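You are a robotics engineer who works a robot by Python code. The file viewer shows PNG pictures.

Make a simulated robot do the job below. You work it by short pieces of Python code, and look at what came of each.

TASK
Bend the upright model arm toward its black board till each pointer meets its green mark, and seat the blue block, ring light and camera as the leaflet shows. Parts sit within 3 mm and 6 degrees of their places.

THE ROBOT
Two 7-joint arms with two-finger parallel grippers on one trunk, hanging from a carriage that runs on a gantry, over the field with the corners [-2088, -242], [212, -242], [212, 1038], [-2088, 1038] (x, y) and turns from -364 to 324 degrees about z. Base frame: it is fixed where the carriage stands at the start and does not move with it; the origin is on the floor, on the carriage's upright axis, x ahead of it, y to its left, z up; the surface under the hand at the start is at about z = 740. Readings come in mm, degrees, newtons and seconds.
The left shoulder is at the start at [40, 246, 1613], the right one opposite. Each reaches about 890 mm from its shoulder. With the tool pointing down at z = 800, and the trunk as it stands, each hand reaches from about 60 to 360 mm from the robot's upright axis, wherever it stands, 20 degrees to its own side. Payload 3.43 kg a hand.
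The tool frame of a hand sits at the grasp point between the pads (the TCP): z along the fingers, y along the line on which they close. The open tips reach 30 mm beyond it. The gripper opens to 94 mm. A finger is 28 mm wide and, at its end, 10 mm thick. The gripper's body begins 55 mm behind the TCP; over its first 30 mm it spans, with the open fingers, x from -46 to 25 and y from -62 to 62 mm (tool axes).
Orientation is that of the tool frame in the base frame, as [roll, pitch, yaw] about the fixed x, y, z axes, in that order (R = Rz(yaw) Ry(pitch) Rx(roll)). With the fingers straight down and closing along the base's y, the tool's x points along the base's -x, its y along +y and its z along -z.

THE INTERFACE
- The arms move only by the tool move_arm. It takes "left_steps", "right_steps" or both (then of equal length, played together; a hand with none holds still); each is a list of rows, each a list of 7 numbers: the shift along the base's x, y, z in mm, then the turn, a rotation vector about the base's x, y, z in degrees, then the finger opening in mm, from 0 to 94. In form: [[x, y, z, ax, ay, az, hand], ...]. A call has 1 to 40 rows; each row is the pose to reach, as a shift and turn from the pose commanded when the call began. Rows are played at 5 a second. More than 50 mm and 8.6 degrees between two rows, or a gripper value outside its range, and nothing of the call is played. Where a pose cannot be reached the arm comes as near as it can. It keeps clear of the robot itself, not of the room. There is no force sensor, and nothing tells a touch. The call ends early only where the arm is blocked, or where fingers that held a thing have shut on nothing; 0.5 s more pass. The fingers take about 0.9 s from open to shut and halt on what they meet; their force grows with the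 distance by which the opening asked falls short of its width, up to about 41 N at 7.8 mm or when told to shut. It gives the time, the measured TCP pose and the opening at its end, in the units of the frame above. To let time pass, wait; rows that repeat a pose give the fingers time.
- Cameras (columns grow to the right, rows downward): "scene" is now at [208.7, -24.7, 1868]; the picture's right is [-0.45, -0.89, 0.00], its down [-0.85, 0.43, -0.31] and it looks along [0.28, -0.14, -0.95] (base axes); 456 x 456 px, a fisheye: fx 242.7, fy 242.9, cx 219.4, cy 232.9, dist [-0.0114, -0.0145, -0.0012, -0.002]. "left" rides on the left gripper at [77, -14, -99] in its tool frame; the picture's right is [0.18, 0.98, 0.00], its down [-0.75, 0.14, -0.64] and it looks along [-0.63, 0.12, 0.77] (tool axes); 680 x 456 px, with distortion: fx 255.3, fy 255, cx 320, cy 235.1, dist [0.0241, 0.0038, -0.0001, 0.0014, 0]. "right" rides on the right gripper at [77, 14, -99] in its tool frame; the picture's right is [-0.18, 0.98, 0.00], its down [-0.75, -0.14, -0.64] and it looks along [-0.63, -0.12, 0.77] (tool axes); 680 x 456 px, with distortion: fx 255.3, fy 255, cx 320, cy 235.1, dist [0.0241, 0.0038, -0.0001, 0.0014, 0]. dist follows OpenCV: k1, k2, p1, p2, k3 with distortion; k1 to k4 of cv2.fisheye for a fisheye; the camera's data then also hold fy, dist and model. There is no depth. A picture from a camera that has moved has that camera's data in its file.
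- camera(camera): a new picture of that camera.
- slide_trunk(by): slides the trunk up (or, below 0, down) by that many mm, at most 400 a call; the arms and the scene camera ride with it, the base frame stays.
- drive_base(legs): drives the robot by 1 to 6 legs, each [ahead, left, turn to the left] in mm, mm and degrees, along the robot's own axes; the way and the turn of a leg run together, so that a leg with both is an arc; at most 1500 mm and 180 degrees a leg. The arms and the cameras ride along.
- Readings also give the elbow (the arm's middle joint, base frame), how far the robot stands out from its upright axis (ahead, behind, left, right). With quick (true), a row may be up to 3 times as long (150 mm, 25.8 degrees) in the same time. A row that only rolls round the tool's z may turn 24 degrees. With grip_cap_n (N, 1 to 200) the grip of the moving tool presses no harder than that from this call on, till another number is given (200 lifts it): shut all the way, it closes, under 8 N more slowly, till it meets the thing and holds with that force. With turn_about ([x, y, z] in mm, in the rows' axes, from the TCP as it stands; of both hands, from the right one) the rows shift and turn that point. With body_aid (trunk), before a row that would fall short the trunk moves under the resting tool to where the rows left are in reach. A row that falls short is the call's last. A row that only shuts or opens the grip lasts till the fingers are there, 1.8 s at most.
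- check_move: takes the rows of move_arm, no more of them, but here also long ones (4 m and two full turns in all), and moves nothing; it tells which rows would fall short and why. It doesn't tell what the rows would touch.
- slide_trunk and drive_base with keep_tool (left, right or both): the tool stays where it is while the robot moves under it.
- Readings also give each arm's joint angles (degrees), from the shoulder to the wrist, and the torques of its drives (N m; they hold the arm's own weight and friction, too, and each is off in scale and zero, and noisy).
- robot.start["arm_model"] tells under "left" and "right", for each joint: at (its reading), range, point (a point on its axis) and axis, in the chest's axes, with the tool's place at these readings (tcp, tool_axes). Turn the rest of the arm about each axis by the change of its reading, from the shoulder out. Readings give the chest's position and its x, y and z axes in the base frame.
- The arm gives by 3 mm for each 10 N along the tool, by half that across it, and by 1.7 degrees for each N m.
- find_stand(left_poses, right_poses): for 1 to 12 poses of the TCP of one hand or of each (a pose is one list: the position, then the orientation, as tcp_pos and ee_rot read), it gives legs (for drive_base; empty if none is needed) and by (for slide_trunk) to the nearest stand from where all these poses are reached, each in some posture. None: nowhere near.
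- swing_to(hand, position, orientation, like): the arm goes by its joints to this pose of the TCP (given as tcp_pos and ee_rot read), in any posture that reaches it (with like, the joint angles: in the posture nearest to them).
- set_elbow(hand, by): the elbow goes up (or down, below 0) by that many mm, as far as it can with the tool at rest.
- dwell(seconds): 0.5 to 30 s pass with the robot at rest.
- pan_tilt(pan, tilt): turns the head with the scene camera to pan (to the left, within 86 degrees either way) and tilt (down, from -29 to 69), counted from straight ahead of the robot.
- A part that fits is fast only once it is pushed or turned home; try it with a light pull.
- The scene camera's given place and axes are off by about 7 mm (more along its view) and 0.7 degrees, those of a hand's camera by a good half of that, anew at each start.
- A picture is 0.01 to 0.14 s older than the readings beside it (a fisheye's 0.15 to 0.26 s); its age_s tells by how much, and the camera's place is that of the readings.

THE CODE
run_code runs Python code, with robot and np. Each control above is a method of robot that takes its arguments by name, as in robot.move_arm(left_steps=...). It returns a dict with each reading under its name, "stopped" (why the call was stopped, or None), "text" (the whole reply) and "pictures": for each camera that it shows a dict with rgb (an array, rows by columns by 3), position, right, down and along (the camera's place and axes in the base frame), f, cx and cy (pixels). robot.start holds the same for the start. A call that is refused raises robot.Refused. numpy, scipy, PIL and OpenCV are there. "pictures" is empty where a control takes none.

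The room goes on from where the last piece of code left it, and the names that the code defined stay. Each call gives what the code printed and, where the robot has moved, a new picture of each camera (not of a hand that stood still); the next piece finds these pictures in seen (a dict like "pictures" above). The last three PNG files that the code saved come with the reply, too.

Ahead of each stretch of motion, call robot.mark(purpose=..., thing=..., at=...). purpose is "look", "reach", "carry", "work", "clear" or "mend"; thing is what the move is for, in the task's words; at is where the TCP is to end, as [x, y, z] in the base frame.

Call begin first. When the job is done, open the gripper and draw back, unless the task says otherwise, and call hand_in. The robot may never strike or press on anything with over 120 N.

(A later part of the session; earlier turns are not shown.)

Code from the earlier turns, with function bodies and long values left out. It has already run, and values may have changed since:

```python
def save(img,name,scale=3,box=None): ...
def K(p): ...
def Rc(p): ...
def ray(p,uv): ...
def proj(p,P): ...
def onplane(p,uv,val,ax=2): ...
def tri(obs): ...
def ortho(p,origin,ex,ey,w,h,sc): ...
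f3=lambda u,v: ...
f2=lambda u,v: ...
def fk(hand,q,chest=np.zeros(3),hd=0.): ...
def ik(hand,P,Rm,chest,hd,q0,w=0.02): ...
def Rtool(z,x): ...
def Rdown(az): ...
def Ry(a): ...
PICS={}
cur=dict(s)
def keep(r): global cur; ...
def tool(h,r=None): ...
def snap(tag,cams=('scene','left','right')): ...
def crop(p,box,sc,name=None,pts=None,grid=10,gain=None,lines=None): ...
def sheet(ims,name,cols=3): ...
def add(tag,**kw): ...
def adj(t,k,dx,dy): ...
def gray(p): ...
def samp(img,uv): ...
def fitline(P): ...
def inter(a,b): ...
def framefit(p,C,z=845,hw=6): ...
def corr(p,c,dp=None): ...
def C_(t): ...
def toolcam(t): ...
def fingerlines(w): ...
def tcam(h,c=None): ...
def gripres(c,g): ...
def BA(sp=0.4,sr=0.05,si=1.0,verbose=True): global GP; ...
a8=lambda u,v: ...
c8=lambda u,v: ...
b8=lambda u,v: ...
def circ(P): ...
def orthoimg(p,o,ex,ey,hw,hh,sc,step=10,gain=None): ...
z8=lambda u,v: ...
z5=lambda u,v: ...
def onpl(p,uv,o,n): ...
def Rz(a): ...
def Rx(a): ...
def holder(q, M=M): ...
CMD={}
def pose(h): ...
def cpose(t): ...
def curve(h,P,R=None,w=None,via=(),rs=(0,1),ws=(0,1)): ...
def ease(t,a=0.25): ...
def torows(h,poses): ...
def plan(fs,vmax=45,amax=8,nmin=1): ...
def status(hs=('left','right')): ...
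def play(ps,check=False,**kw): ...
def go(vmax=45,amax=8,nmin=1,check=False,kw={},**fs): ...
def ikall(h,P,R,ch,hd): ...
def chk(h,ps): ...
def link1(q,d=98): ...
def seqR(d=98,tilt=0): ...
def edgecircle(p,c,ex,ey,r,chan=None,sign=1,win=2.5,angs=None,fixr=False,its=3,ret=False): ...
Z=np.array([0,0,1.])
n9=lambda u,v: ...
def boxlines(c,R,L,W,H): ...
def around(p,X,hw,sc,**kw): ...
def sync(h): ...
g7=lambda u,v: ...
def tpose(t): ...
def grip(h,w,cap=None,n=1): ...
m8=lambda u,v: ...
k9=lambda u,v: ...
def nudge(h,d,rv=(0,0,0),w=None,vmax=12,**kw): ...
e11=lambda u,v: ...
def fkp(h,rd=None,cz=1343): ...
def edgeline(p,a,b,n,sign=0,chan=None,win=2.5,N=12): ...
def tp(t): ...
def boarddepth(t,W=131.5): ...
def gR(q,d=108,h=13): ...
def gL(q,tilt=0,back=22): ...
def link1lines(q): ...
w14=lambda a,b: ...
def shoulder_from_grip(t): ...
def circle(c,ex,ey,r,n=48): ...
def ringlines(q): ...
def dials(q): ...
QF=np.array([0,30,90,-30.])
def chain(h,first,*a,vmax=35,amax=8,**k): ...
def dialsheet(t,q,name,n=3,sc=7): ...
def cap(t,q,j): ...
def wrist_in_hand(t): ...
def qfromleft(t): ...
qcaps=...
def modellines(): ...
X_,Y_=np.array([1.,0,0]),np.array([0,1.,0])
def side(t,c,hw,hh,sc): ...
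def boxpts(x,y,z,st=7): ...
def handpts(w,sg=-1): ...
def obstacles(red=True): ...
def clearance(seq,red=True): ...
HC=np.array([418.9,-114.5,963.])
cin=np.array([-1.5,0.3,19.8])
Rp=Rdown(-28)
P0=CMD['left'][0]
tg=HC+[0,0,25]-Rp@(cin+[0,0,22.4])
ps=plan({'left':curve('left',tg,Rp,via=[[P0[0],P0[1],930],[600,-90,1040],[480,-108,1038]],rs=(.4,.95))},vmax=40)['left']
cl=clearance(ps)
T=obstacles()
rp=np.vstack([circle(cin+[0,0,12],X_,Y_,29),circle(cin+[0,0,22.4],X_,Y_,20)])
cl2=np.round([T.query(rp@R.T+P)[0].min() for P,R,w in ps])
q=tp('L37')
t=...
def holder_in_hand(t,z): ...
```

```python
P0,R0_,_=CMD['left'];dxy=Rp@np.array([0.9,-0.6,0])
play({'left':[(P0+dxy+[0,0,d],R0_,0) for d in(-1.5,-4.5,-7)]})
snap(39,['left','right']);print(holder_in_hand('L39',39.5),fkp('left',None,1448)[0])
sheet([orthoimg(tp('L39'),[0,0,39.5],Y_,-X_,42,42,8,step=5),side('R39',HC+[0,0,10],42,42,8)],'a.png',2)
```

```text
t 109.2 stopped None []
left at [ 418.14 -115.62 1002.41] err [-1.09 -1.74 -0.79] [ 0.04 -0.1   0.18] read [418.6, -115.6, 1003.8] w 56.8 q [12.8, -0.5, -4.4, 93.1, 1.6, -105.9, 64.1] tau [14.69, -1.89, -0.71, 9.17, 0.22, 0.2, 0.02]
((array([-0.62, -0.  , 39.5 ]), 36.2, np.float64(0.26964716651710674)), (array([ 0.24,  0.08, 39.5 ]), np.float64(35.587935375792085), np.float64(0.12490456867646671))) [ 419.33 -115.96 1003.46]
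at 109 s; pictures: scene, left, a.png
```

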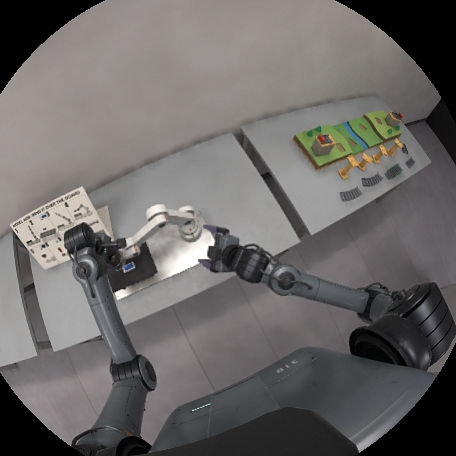

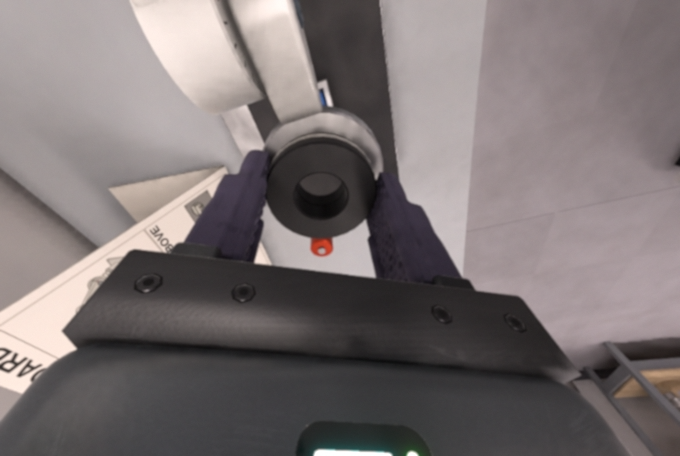

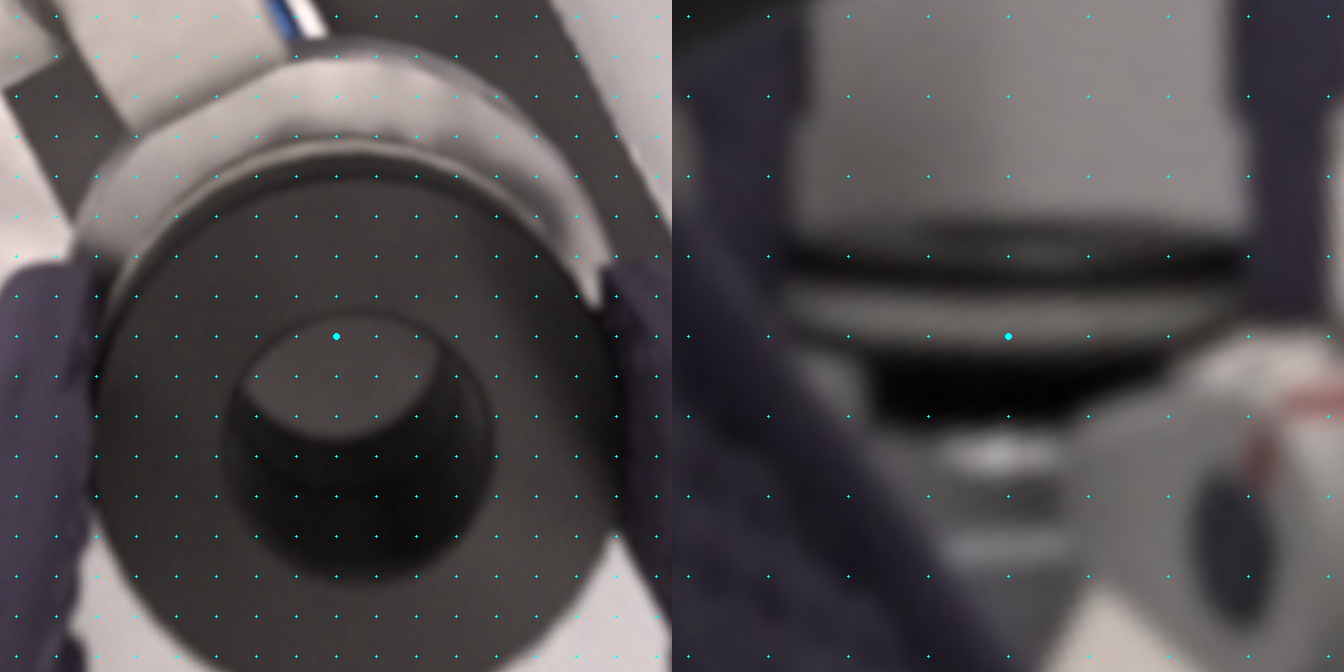

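```python
nudge('left',[-0.2,0.1,-6],vmax=3)
snap(40,['left','right']);print(fkp('left',None,1448)[0])
def rside(tags,name,dz=10,hw=42,hh=30,sc=7):
    p0=C_('R38');ims=[]
    for t in tags:
        p=dict(p0);p['rgb']=PICS[t]['rgb'];c=HC+[0,0,dz];d=c-p['position'];d[2]=0;d/=np.linalg.norm(d);ims.append(orthoimg(p,c,np.cross(d,Z),-Z,hw,hh,sc,gain=(0,210)))
    sheet(ims,name,2)
rside(['R37','R38','R39','R40'],'a.png')
```

```text
t 110.1 stopped None []
left at [ 418.37 -116.15  997.43] err [-0.66 -2.36  0.23] [-0.02 -0.02  0.08] read [418.8, -114.7, 996.3] w 56.8 q [12.6, -0.5, -4.4, 92.4, 1.6, -105.1, 64.1] tau [13.94, -1.49, -1.15, 9.3, 0.22, 0.08, 0.02]
[ 419.34 -115.54  997.5 ]
at 110 s; pictures: scene, left, a.png
```

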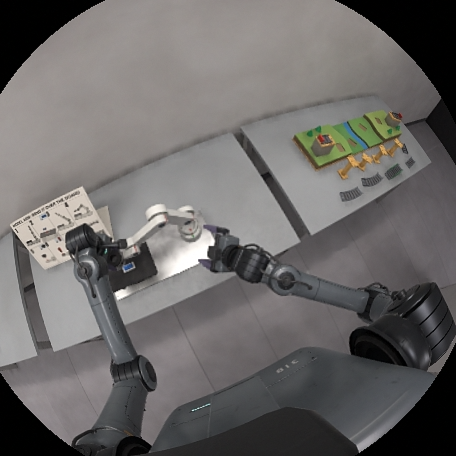

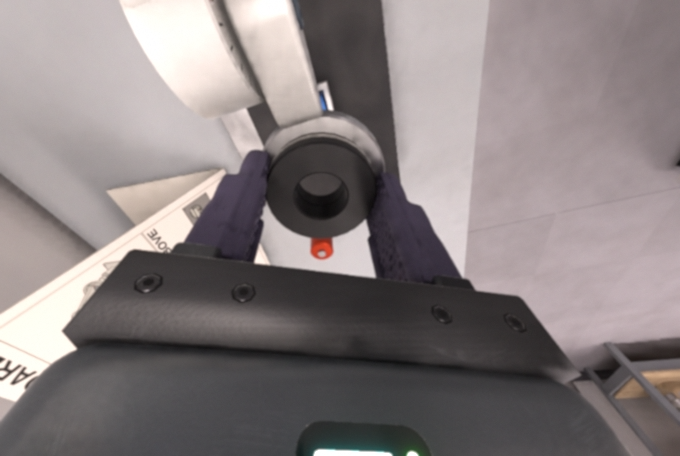

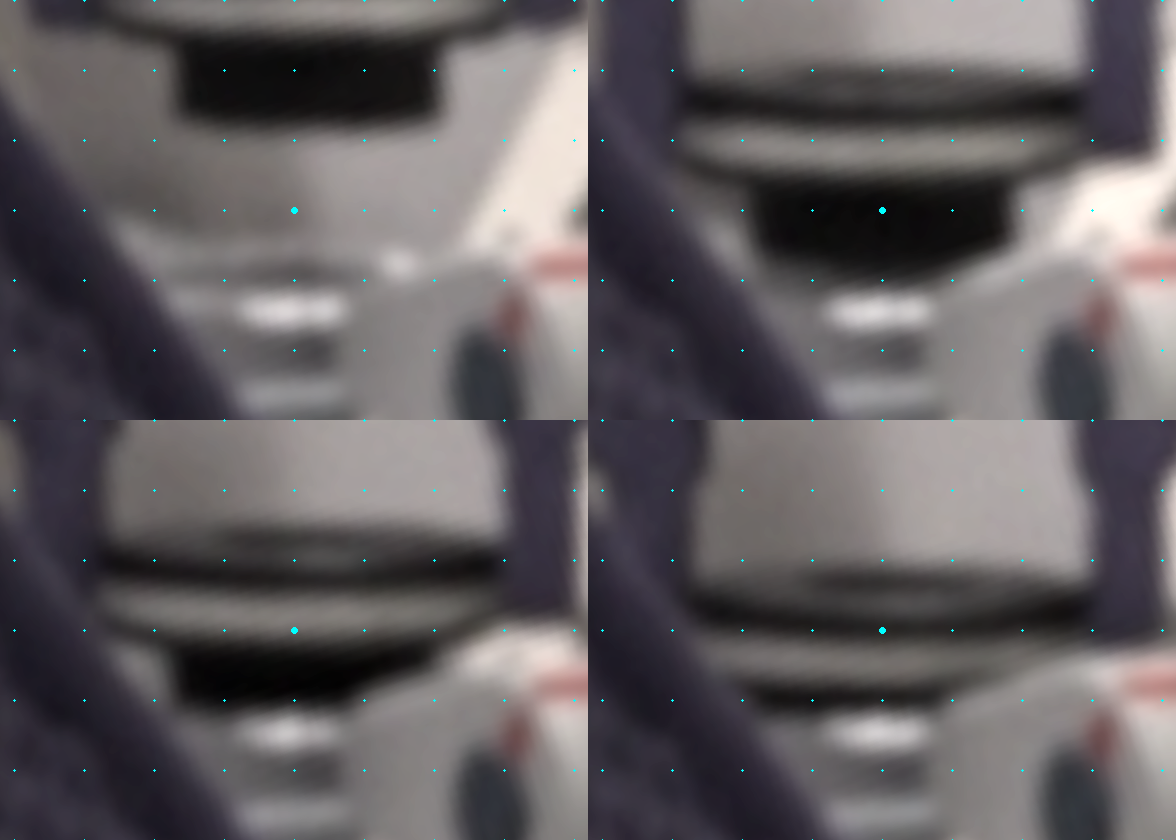

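```python
nudge('left',[0,0,-4.5],vmax=2)
snap(41,['left','right']);print(fkp('left',None,1448)[0]);qcaps('R41')
rside(['R40','R41'],'a.png')
```

```text
t 111.0 stopped None []
left at [ 419.92 -114.46  996.3 ] err [ 0.89 -0.68  3.6 ] [0.03 0.3  0.08] read [419.2, -115.5, 995.6] w 56.8 q [12.4, -0.7, -4.0, 92.3, 1.6, -104.7, 63.7] tau [12.01, -1.51, -0.5, 6.99, 0.14, 0.45, 0.03]
[ 419.86 -115.21  995.39]
caps 30.168138193972727 89.41717609693261 160.26888102893497 139.45474535869872 [np.float64(0.09770439282424892), np.float64(0.20095630138627119), np.float64(0.19993652282868624)]
at 111 s; pictures: scene, a.png
```

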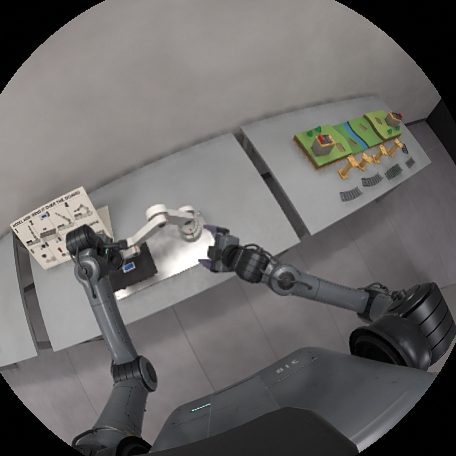

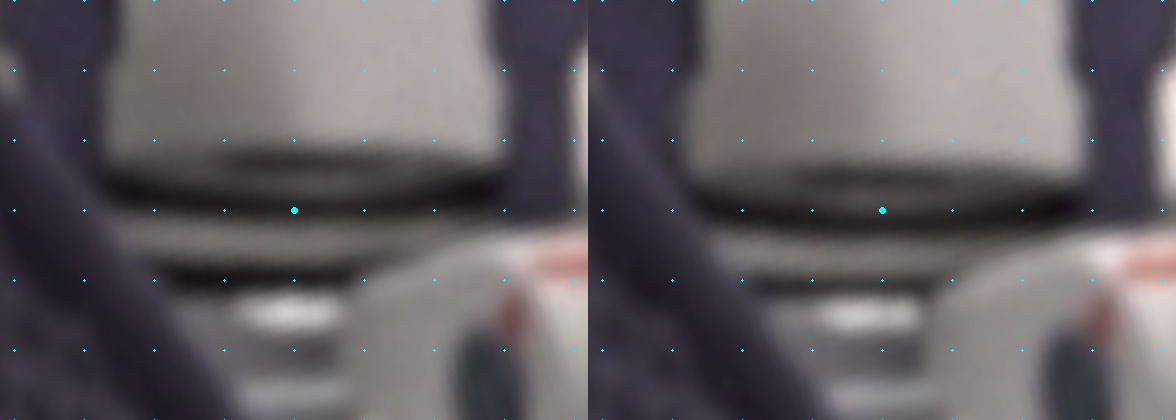

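```python
RC_=np.array([612.7,-171.5,797.]);Rg=Rdown(-78)@Ry(-25)
Pg=RC_-Rg[:,2]*15
P0,R0_,_=CMD['left']
first=[(P0+[0,0,2],R0_,76),(P0+[0,0,2.5],R0_,76),(P0+[0,0,3],R0_,76),(P0+[0,0,5],R0_,76)]
seq=chain('left',first,Pg+[0,0,0]-Rg[:,2]*50,Rg,58,via=[P0+[0,0,40],[520,-118,1035],[600,-128,960]],rs=(.15,.92),ws=(.3,.7),vmax=38)
cl=clearance(seq);t=chk('left',seq+[(Pg,Rg,58)]);print(cl,t)
Ph=HC+[0,0,13+15+55]-Rg[:,2]*15
print(chk('left',seq+[(Pg,Rg,58),(Pg+[0,0,120],Rg,58),(Ph+[150,-20,10],Rg,58),(Ph,Rg,58),(Ph-[0,0,42],Rg,58)]))
if t.startswith('every'):
    robot.mark(purpose='reach',thing='camera',at=[float(v) for v in Pg])
    play({'left':seq});snap(42)
    def camlines(c): # c: middle of the lens's foot
        c=np.array(c,float);return [circle(c+[0,0,z],X_,Y_,r) for z,r in((0,12.2),(25,17.3),(68,17.3),(74,5.5))]
    around(C_('L42'),RC_-[0,0,15],75,7,name='a.png',lines=camlines([612.7,-171.5,742]))
    rside(['R41','R42'],'b.png')
```

```text
[ 4.  4.  5.  7. 12. 24. 40. 43. 44. 53. 70. 76. 69. 51. 37. 24. 20.] every row is in reach
every row is in reach
t 114.6 stopped None []
left at [ 605.01 -146.18  854.43] err [-1.98 -1.55 -1.48] [-0.2   0.05 -0.06] read [606.4, -146.3, 855.8] w 57.8 q [7.4, 12.1, 9.7, 70.2, -16.3, -53.0, 17.4] tau [12.18, 5.51, 1.09, 9.12, 0.53, 0.35, 0.13]
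at 115 s; pictures: scene, left, a.png, b.png
```

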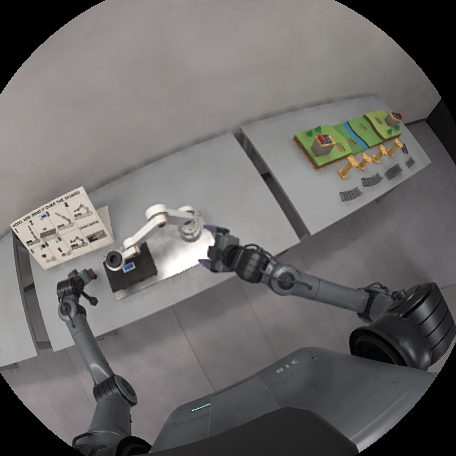

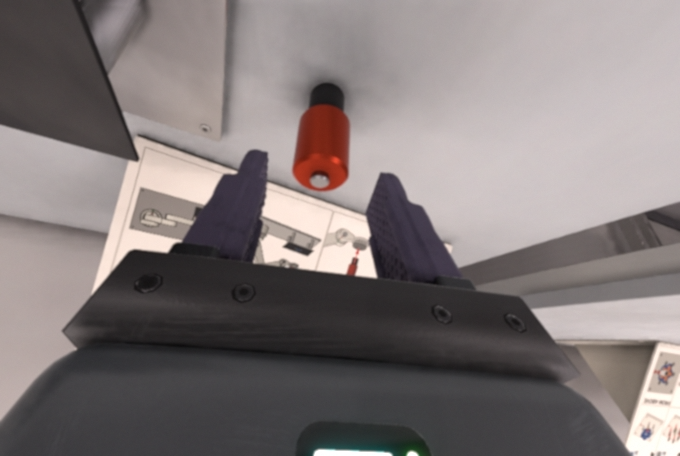

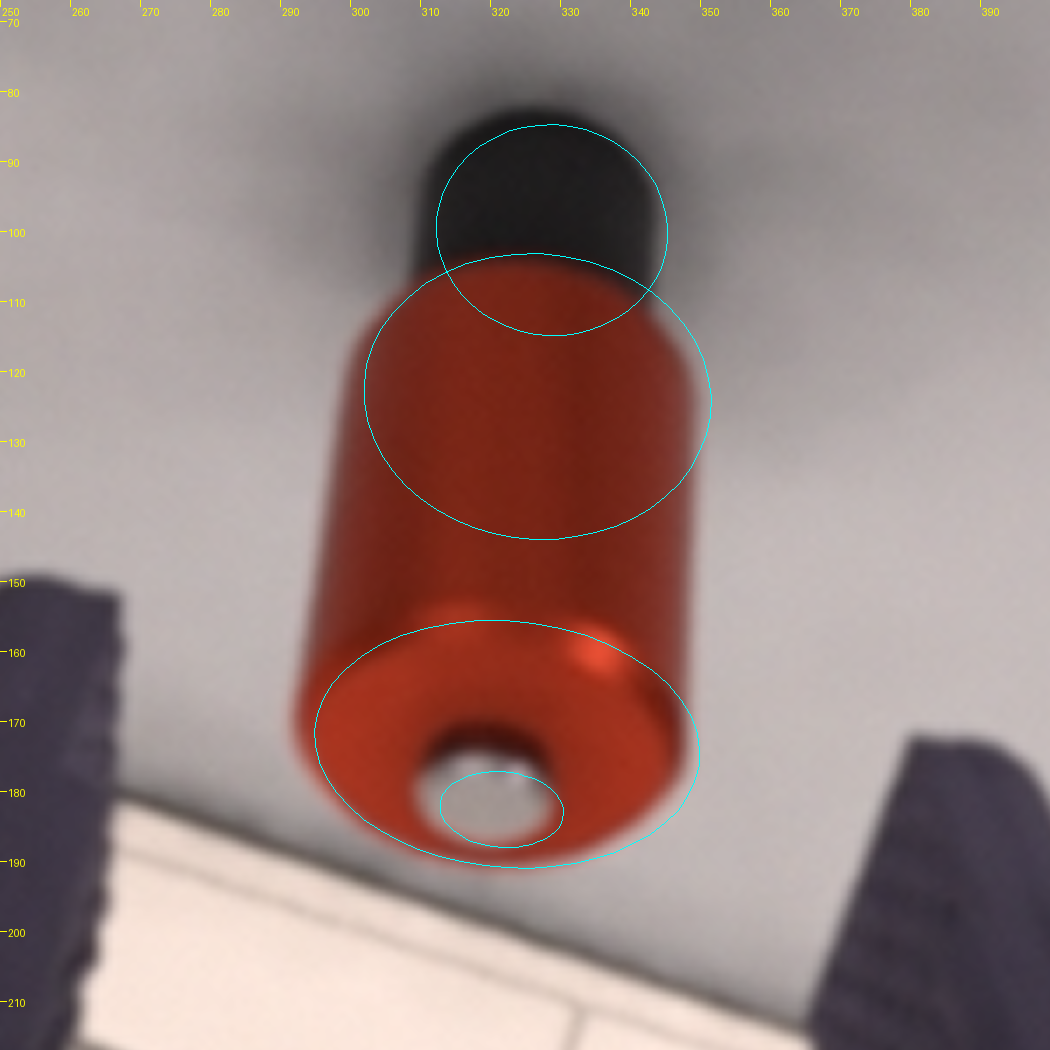

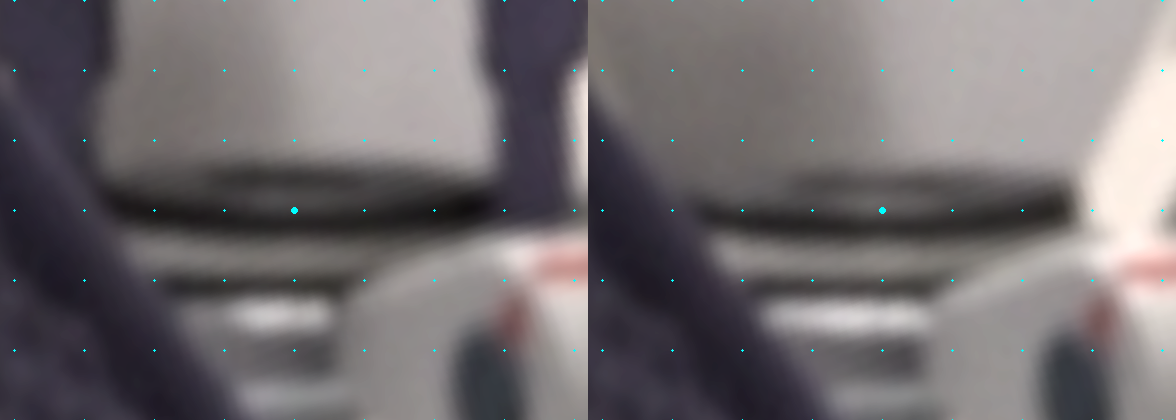

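```python
def redaxis(t,c,R=None,zs=(-24,8)):
    p=C_(t);d=np.array(c,float)-p['position'];d[2]=0;d/=np.linalg.norm(d);n=np.cross(Z,d);c=np.array(c,float)
    a=edgeline(p,c+n*17.4+Z*zs[0],c+n*17.4+Z*zs[1],n,1,chan=(0,1,1),win=4);b=edgeline(p,c-n*17.4+Z*zs[0],c-n*17.4+Z*zs[1],-n,1,chan=(0,1,1),win=4)
    return ((a+b)/2-c)@n,((a-b)@n).mean(),n
o,w,n=redaxis('L42',RC_);print(o,w)
print(edgecircle(C_('L42'),[611.2,-171,742],X_,Y_,12.3,sign=1,angs=np.arange(20,185,5),fixr=True))
sync('left')
tg=Pg+n*o.mean()+np.array([-0.1,0.5,0])
go(left=curve('left',tg,Rg,54),vmax=16)
snap(43,['left']);o,w,n=redaxis('L43',RC_);P,R=tpose('L43');print(o,w,(RC_+n*o.mean()-P)@R)
around(C_('L43'),RC_-[0,0,15],85,6,name='a.png',lines=camlines([612.7,-171.5,742]))
```

```text
[-1.73 -1.75 -1.74 -1.71 -1.72 -1.72 -1.73 -1.69 -1.75 -1.75 -1.76 -1.72] 35.40373538794548
(array([ 610.65, -170.54,  742.  ]), 12.3, np.float64(0.06311949243758974))
t 116.0 stopped None []
left at [ 611.12 -163.89  813.32] err [1.48 1.48 2.72] [-0.14  0.03 -0.01] read [612.1, -163.3, 811.7] w 54.9 q [14.4, 12.8, 6.6, 54.1, -12.7, -44.1, 14.7] tau [13.74, 5.26, 1.06, 8.87, 0.41, 0.34, 0.1]
[0.71 0.74 0.72 0.71 0.69 0.72 0.7  0.69 0.73 0.75 0.72 0.76] 35.91501325165642 [-0.03  0.69 18.04]
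at 116 s; pictures: scene, left, a.png
```

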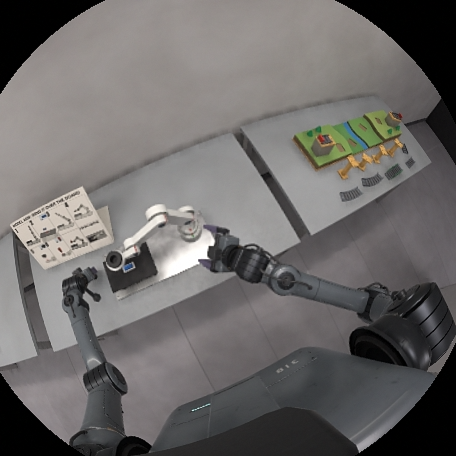

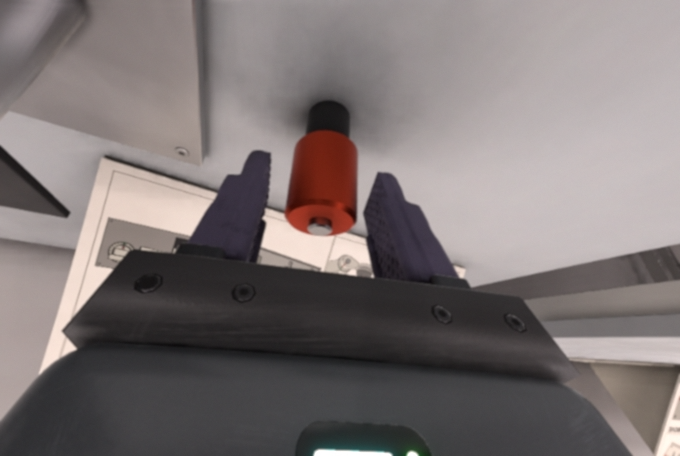

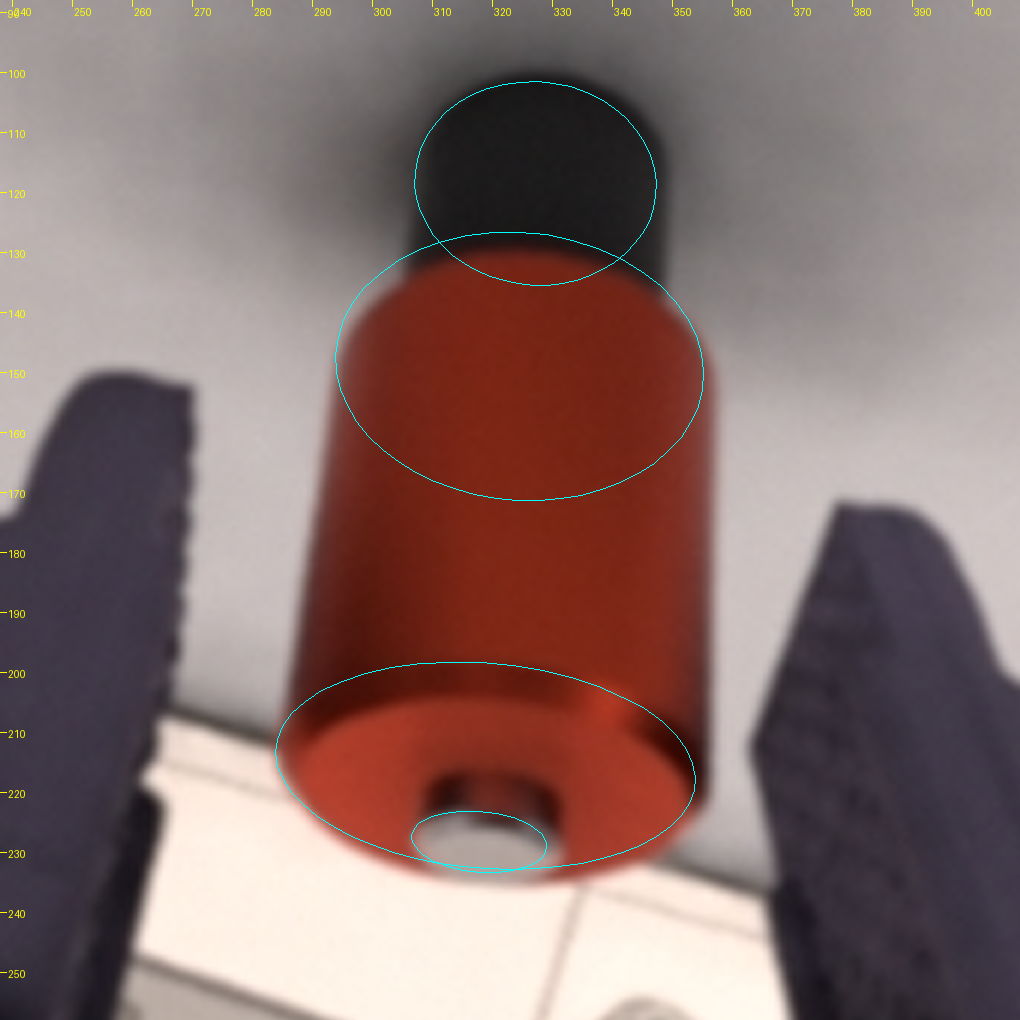

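```python
grip('left',0,25);snap(44,['left'])
P,R=tpose('L44')
foot=edgecircle(C_('L44'),[613,-171,742],X_,Y_,12.3,sign=1,angs=np.arange(20,185,5),fixr=True);print(foot)
fin=(foot[0]-P)@R;ax_in=R.T@Z;print(fin,ax_in)
RT=np.array([420.0,-115.5,976.])
if 32<cur['left_grip_width']<40:
    sync('left');P0=CMD['left'][0]
    tg=RT+[0,0,16]-Rg@fin;print(tg)
    ps=plan({'left':curve('left',tg,Rg,via=[P0+[0,0,130],[585,-135,tg[2]+10],[480,tg[1]-5,tg[2]+8]])},vmax=40)['left']
    cl=clearance(ps,False);t=chk('left',ps);print(cl,t);print(np.array([P+R@fin for P,R,w in ps]))
    if t.startswith('every') and cl.min()>15:
        robot.mark(purpose='carry',thing='camera',at=[float(tg[0]),float(tg[1]),float(tg[2]-42)])
        play({'left':ps});snap(45)
        crop(C_('L45'),(250,20,410,245),5,'a.png',lines=[circle(RT,X_,Y_,29),circle(RT,X_,Y_,13)],gain=(0,180))
        rside(['R42','R45'],'b.png',dz=25,hh=42)
```

```text
t 117.4 stopped None []
left at [ 611.24 -163.88  813.33] err [1.6  1.48 2.73] [-0.14  0.03  0.  ] read [612.2, -163.3, 811.7] w 35.3 q [14.4, 12.8, 6.6, 54.2, -12.7, -44.1, 14.7] tau [14.01, 4.91, 0.87, 8.67, 0.33, 0.42, 0.04]
(array([ 612.7 , -170.22,  742.  ]), 12.3, np.float64(0.10355327027649786))
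[24.41  0.17 67.34] [-0.42 -0.   -0.91]
[ 418.51 -109.34 1063.34]
[ 25.  32.  55.  76.  84.  97. 120. 119. 104.  82.  74.  71.  67.  63.] every row is in reach
[[ 612.69 -170.21  747.66]
 [ 612.59 -170.09  764.65]
 [ 612.14 -169.58  792.95]
 [ 610.82 -168.11  831.12]
 [ 608.32 -165.34  870.58]
 [ 604.13 -160.71  909.71]
 [ 596.98 -153.18  947.93]
 [ 579.9  -143.54  982.03]
 [ 546.98 -133.64 1000.14]
 [ 508.12 -126.19 1000.11]
 [ 470.39 -120.7   997.52]
 [ 442.39 -117.54  994.72]
 [ 425.6  -115.97  992.72]
 [ 420.   -115.5   992.  ]]
t 120.6 stopped None []
left at [ 418.32 -109.32 1061.05] err [-0.19  0.02 -2.29] [0.21 0.07 0.33] read [419.5, -108.6, 1061.0] w 35.2 q [3.2, 6.7, -6.6, 113.2, -24.1, -92.3, 43.0] tau [11.49, -0.61, 0.69, 9.1, 0.46, 0.38, 0.02]
at 121 s; pictures: scene, left, a.png, b.png
```

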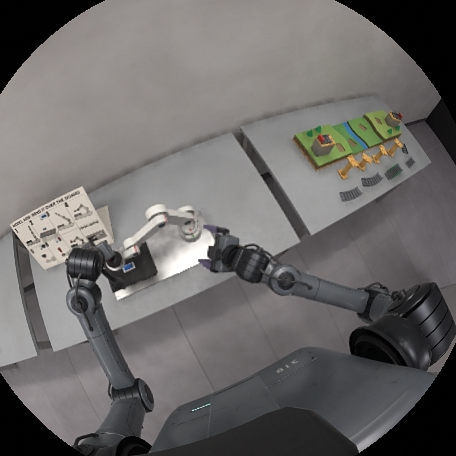

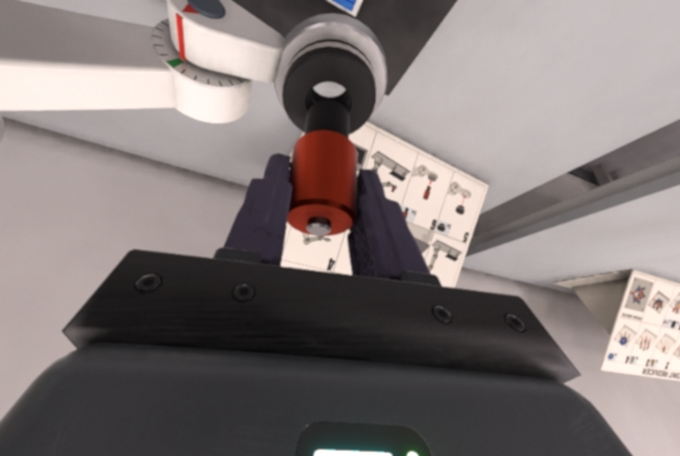

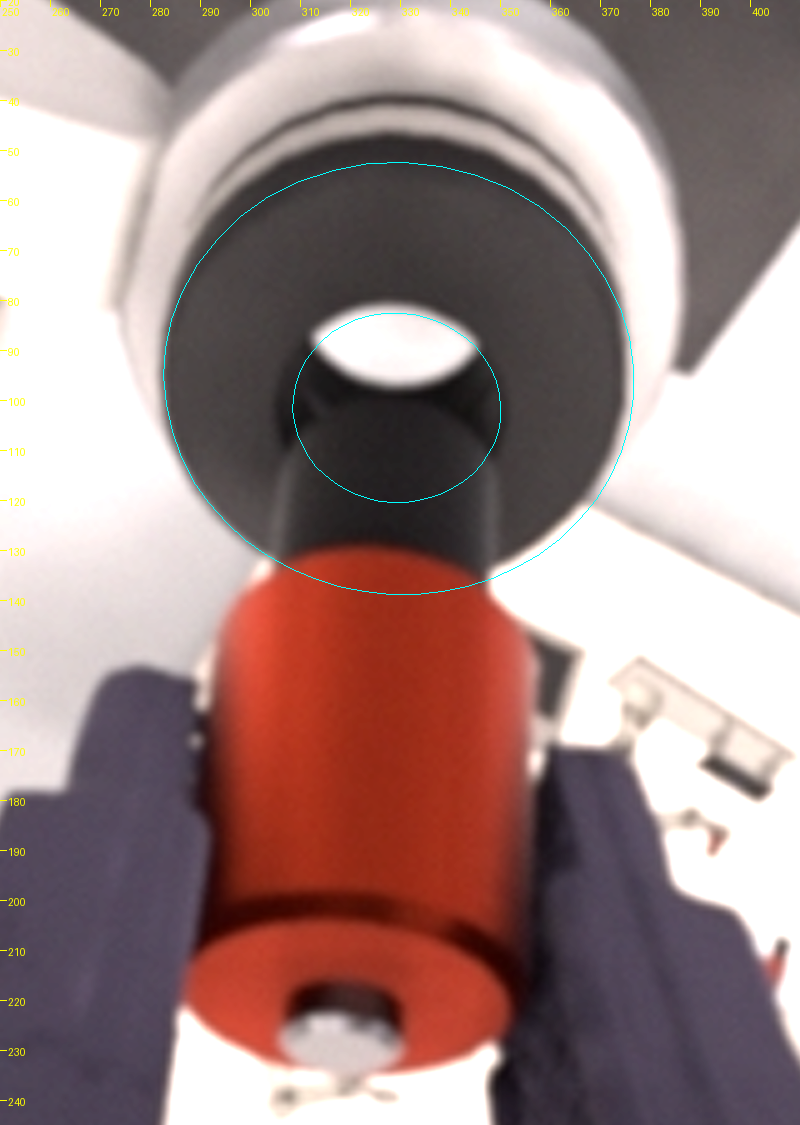

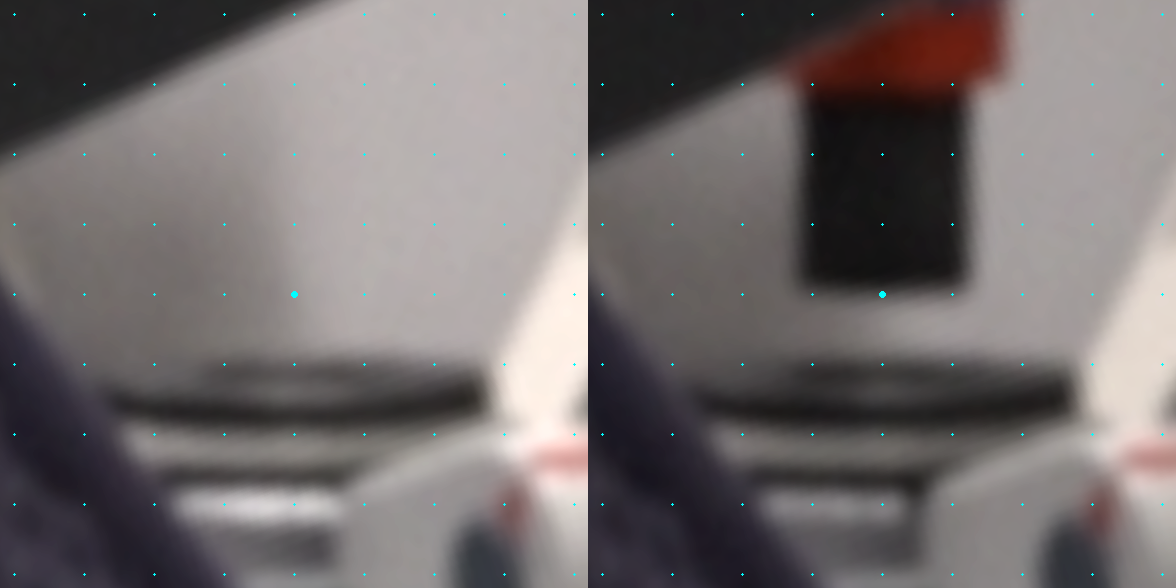

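```python
def lens_offset(n):
    p=C_(f'L{n}');P,R=tpose(f'L{n}')
    a=edgecircle(p,RT,X_,Y_,29,sign=1,angs=np.r_[np.arange(-45,15,3),np.arange(190,248,3)],win=3)
    b=edgecircle(p,RT-[0,0,6.2],X_,Y_,29,sign=1,angs=np.arange(55,150,3),win=2,fixr=True)
    print('ring',a,b);print('foot',P+R@fin,'axis',R@ax_in)
    p=C_(f'R{n}');d=RT-p['position'];d[2]=0;d/=np.linalg.norm(d);nn=np.cross(d,Z);zf=(P+R@fin)[2]-976
    l=edgeline(p,RT-nn*12.3+Z*(zf+4),RT-nn*12.3+Z*(zf+20),-nn,1,win=4);r=edgeline(p,RT+nn*12.3+Z*(zf+4),RT+nn*12.3+Z*(zf+20),nn,1,win=4)
    e=edgeline(p,RT+nn*29-Z*2,RT+nn*29-Z*5,nn,1,win=4,N=4)
    print('right view: lens',((l+r)/2-RT)@nn,((r-l)@nn).mean(),'ring edge-29',(e-RT)@nn-29,nn)
lens_offset(45)
c,R,hd,hc,g=dials(QF)[2];Rq=R@Ry(g)
orthoimg(C_('L45'),c+Y_*hd,-Rq[:,0],-Rq[:,2],40,40,9,step=100).save('a.png')
```

```text
ring (array([ 418.93, -115.65,  976.  ]), np.float64(28.54411632506169), np.float64(0.10457318006166538)) (array([ 419.63, -116.22,  969.8 ]), 29, np.float64(0.030488708660247))
foot [ 419.76 -115.21  989.69] axis [ 0.   -0.01  1.  ]
right view: lens [-0.38 -0.32 -0.2  -0.26 -0.35 -0.3  -0.28 -0.26 -0.28 -0.2  -0.12 -0.18] 24.20866705344549 ring edge-29 [-1.42 -1.36 -1.35 -1.26] [-0.45 -0.89  0.  ]
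at 121 s; pictures: a.png
```

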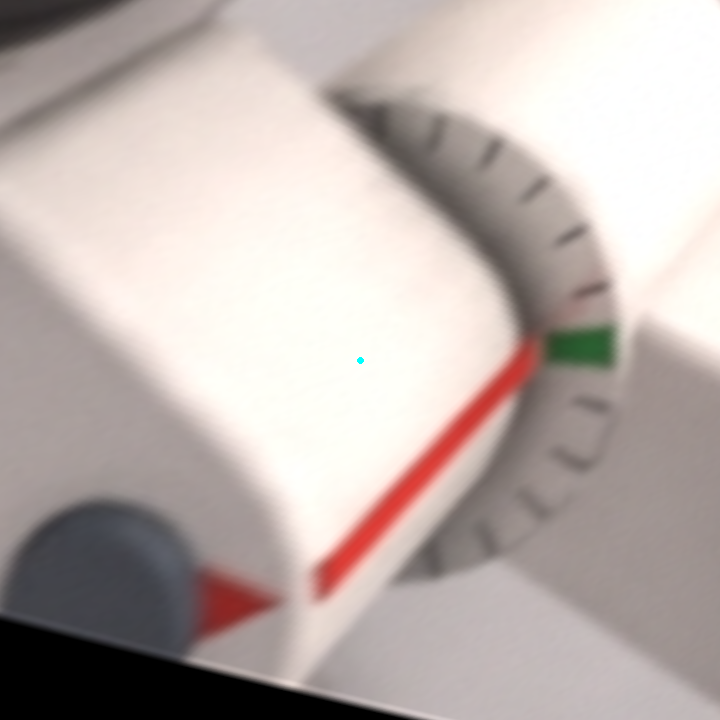

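```python
nudge('left',[-0.8,0.7,-10.5],vmax=6)
snap(46,['left','right']);lens_offset(46);print([fkp('left',PICS[t]['rd'],1448)[0] for t in('L45','L46')])
rside(['R45','R46'],'b.png',dz=25,hh=42)
```

```text
t 121.3 stopped None []
left at [ 418.62 -108.68 1051.32] err [ 0.9  -0.04 -1.53] [0.13 0.03 0.2 ] read [419.8, -108.9, 1051.5] w 35.2 q [2.9, 7.9, -7.7, 112.2, -23.8, -90.7, 44.1] tau [11.35, -0.56, 0.75, 9.1, 0.53, 0.43, -0.04]
ring (array([ 420.14, -115.71,  976.  ]), np.float64(28.38577250027573), np.float64(0.09110100310622116)) (array([ 420.71, -115.98,  969.8 ]), 29, np.float64(0.020080067047851813))
foot [ 420.09 -114.66  979.96] axis [ 0. -0.  1.]
right view: lens [-0.21 -0.19 -0.25 -0.29 -0.14 -0.06 -0.23 -0.19 -0.05 -0.11 -0.16 -0.11] 24.31288068902027 ring edge-29 [-1.24 -1.19 -1.22 -1.13] [-0.45 -0.89  0.  ]
[array([ 419.04, -109.29, 1061.12]), array([ 417.97, -109.24, 1051.56])]
at 121 s; pictures: scene, left, b.png
```

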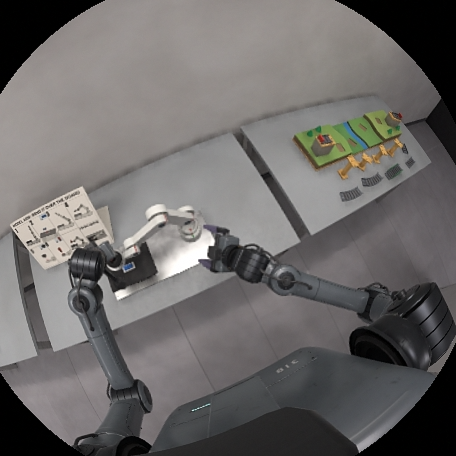

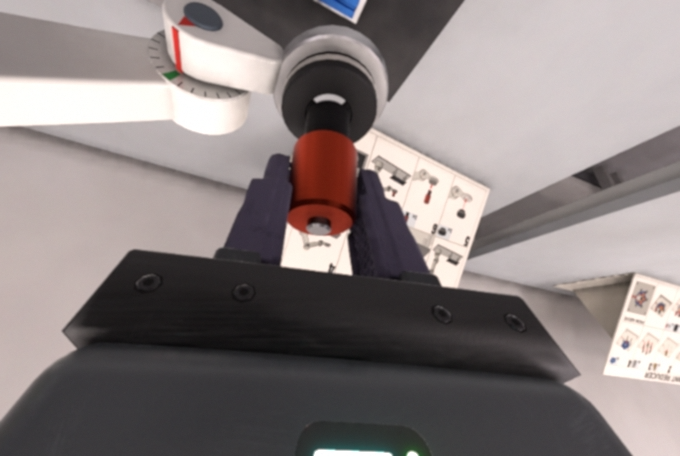

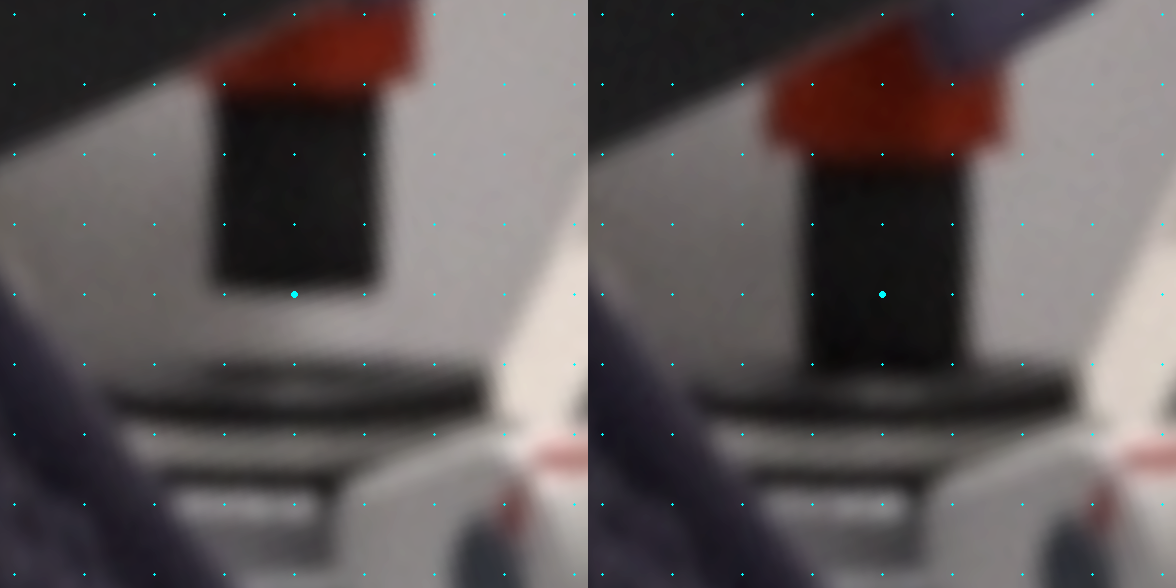

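```python
nudge('left',[0,0.1,-8],vmax=4)
if cur['left_joint torques'][3]>8.3:
    nudge('left',[0,0,-21.5],vmax=6)
snap(47,['left','right']);print(fkp('left',None,1448)[0])
rside(['R46','R47'],'b.png',dz=20,hh=42)
```

```text
t 122.1 stopped None []
left at [ 418.21 -109.35 1045.13] err [ 0.5  -0.81  0.28] [0.13 0.03 0.25] read [418.4, -108.5, 1044.3] w 35.2 q [2.8, 8.8, -8.5, 111.3, -23.4, -89.5, 44.9] tau [11.38, -0.06, 0.91, 9.35, 0.64, 0.51, -0.04]
t 123.3 stopped None []
left at [ 418.34 -109.55 1021.51] err [ 0.63 -1.01 -1.83] [ 0.27 -0.05  0.34] read [418.1, -109.6, 1022.4] w 35.2 q [2.4, 11.4, -10.9, 108.7, -22.2, -85.8, 46.8] tau [11.07, 0.15, 1.45, 9.71, 0.69, 0.54, -0.01]
[ 418.05 -109.94 1021.7 ]
at 123 s; pictures: scene, left, b.png
```

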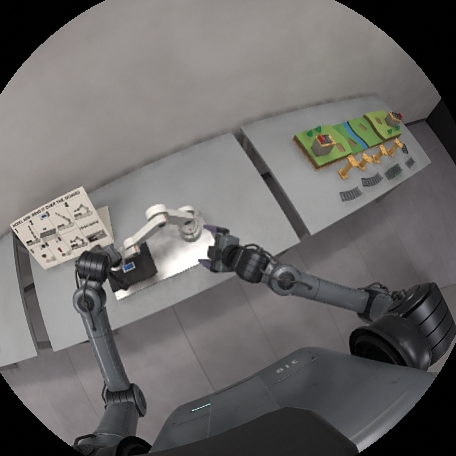

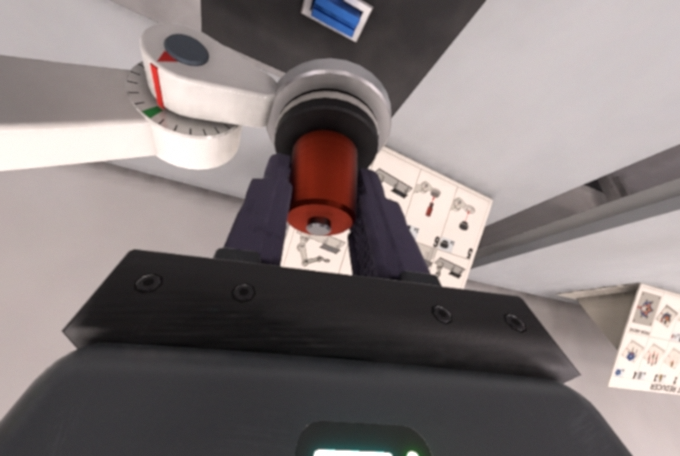

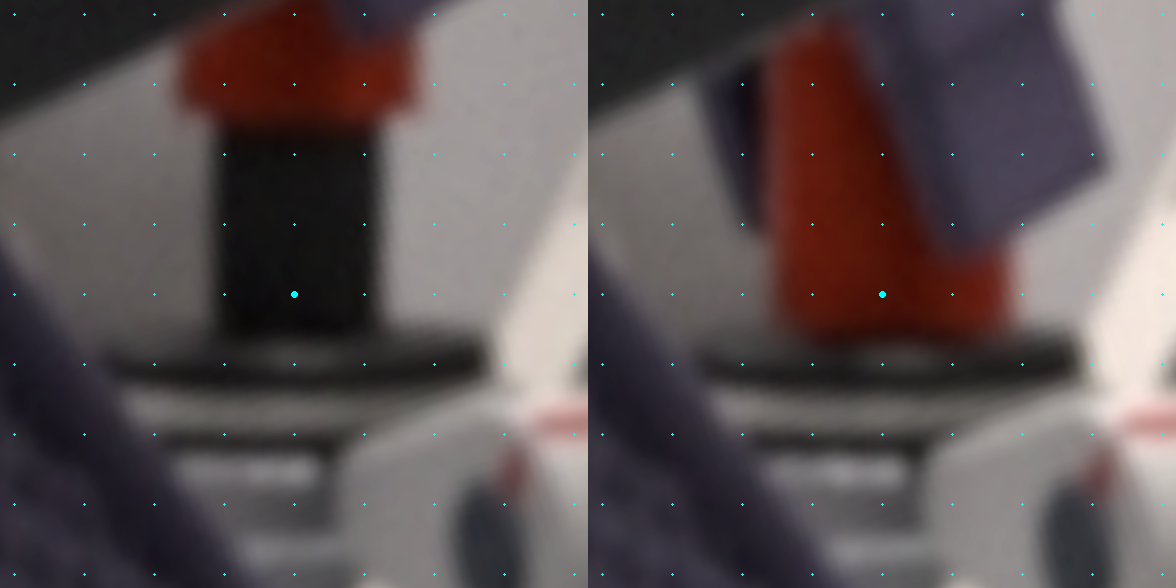

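```python
nudge('left',[0,0.7,-4],vmax=2)
snap(48,['left','right']);print(fkp('left',None,1448)[0]);qcaps('R48')
rside(['R47','R48'],'b.png',dz=20,hh=42)
```

```text
t 124.1 stopped None []
left at [ 418.32 -108.38 1021.44] err [ 0.6  -0.54  2.09] [ 0.14 -0.02  0.34] read [419.6, -108.8, 1018.8] w 35.2 q [2.3, 11.6, -11.2, 108.6, -22.0, -85.4, 47.0] tau [9.83, 0.64, 0.5, 8.59, 0.61, 0.43, 0.06]
[ 417.   -109.64 1020.08]
caps 30.282926137320384 89.43183428321584 160.23082712919916 139.22878946710335 [np.float64(0.1216906402525817), np.float64(0.23174422291154695), np.float64(0.25895010180840305)]
at 124 s; pictures: scene, b.png
```

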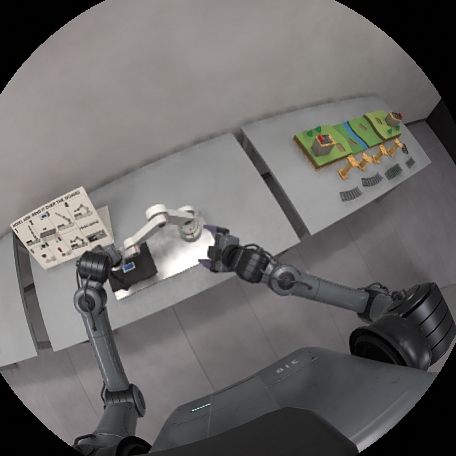

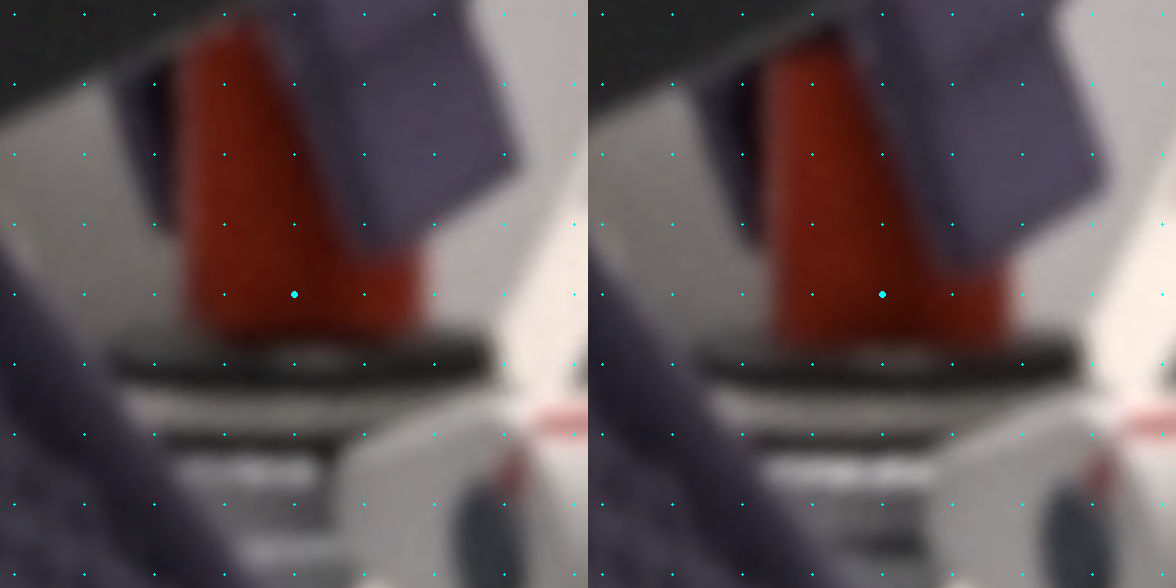

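```python
P0,R0_,_=CMD['left']
first=[(P0+[0,0,-1.2],R0_,0),(P0+[0,0,-0.8],R0_,0),(P0+[0,0,1.2],R0_,70),(P0+[0,0,1.7],R0_,80),(P0+[0,0,2.2],R0_,90),(P0+[0,1,4],R0_,94)]
for Pe,az,tl in[([412,-15,1075],-85,42),([412,-25,1075],-80,38)]:
    seq=chain('left',first,Pe,Rdown(az)@Ry(-tl),94,via=[P0-R0_[:,2]*45],rs=(.25,1),vmax=25)
    t=chk('left',seq);print(clearance(seq,False),t)
    if t.startswith('every'):
        robot.mark(purpose='clear',thing='camera',at=Pe)
        play({'left':seq});snap(49);qcaps('R49')
        save(PICS['L49']['rgb'][::-1,::-1],'a.png',2);dialsheet('R49',QF,'b.png');rside(['R48','R49'],'c.png',dz=20,hh=42);break
```

```text
[27. 28. 15. 12. 10. 11. 17. 29. 48. 68. 86. 93.] every row is in reach
t 127.4 stopped None []
left at [ 412.03  -15.72 1071.7 ] err [ 0.03 -0.72 -3.3 ] [0.27 0.1  0.25] read [411.9, -16.7, 1071.7] w 93.7 q [12.1, 56.9, -55.4, 133.5, 1.5, -74.6, 73.8] tau [7.55, 5.61, 5.02, 6.84, 1.03, 0.22, 0.01]
caps 30.281273292543577 89.5649432685182 159.692218885849 138.76555987193942 [np.float64(0.10892852338972858), np.float64(0.22279519858453245), np.float64(0.34605726751243804)]
at 127 s; pictures: scene, left, a.png, b.png, c.png
```

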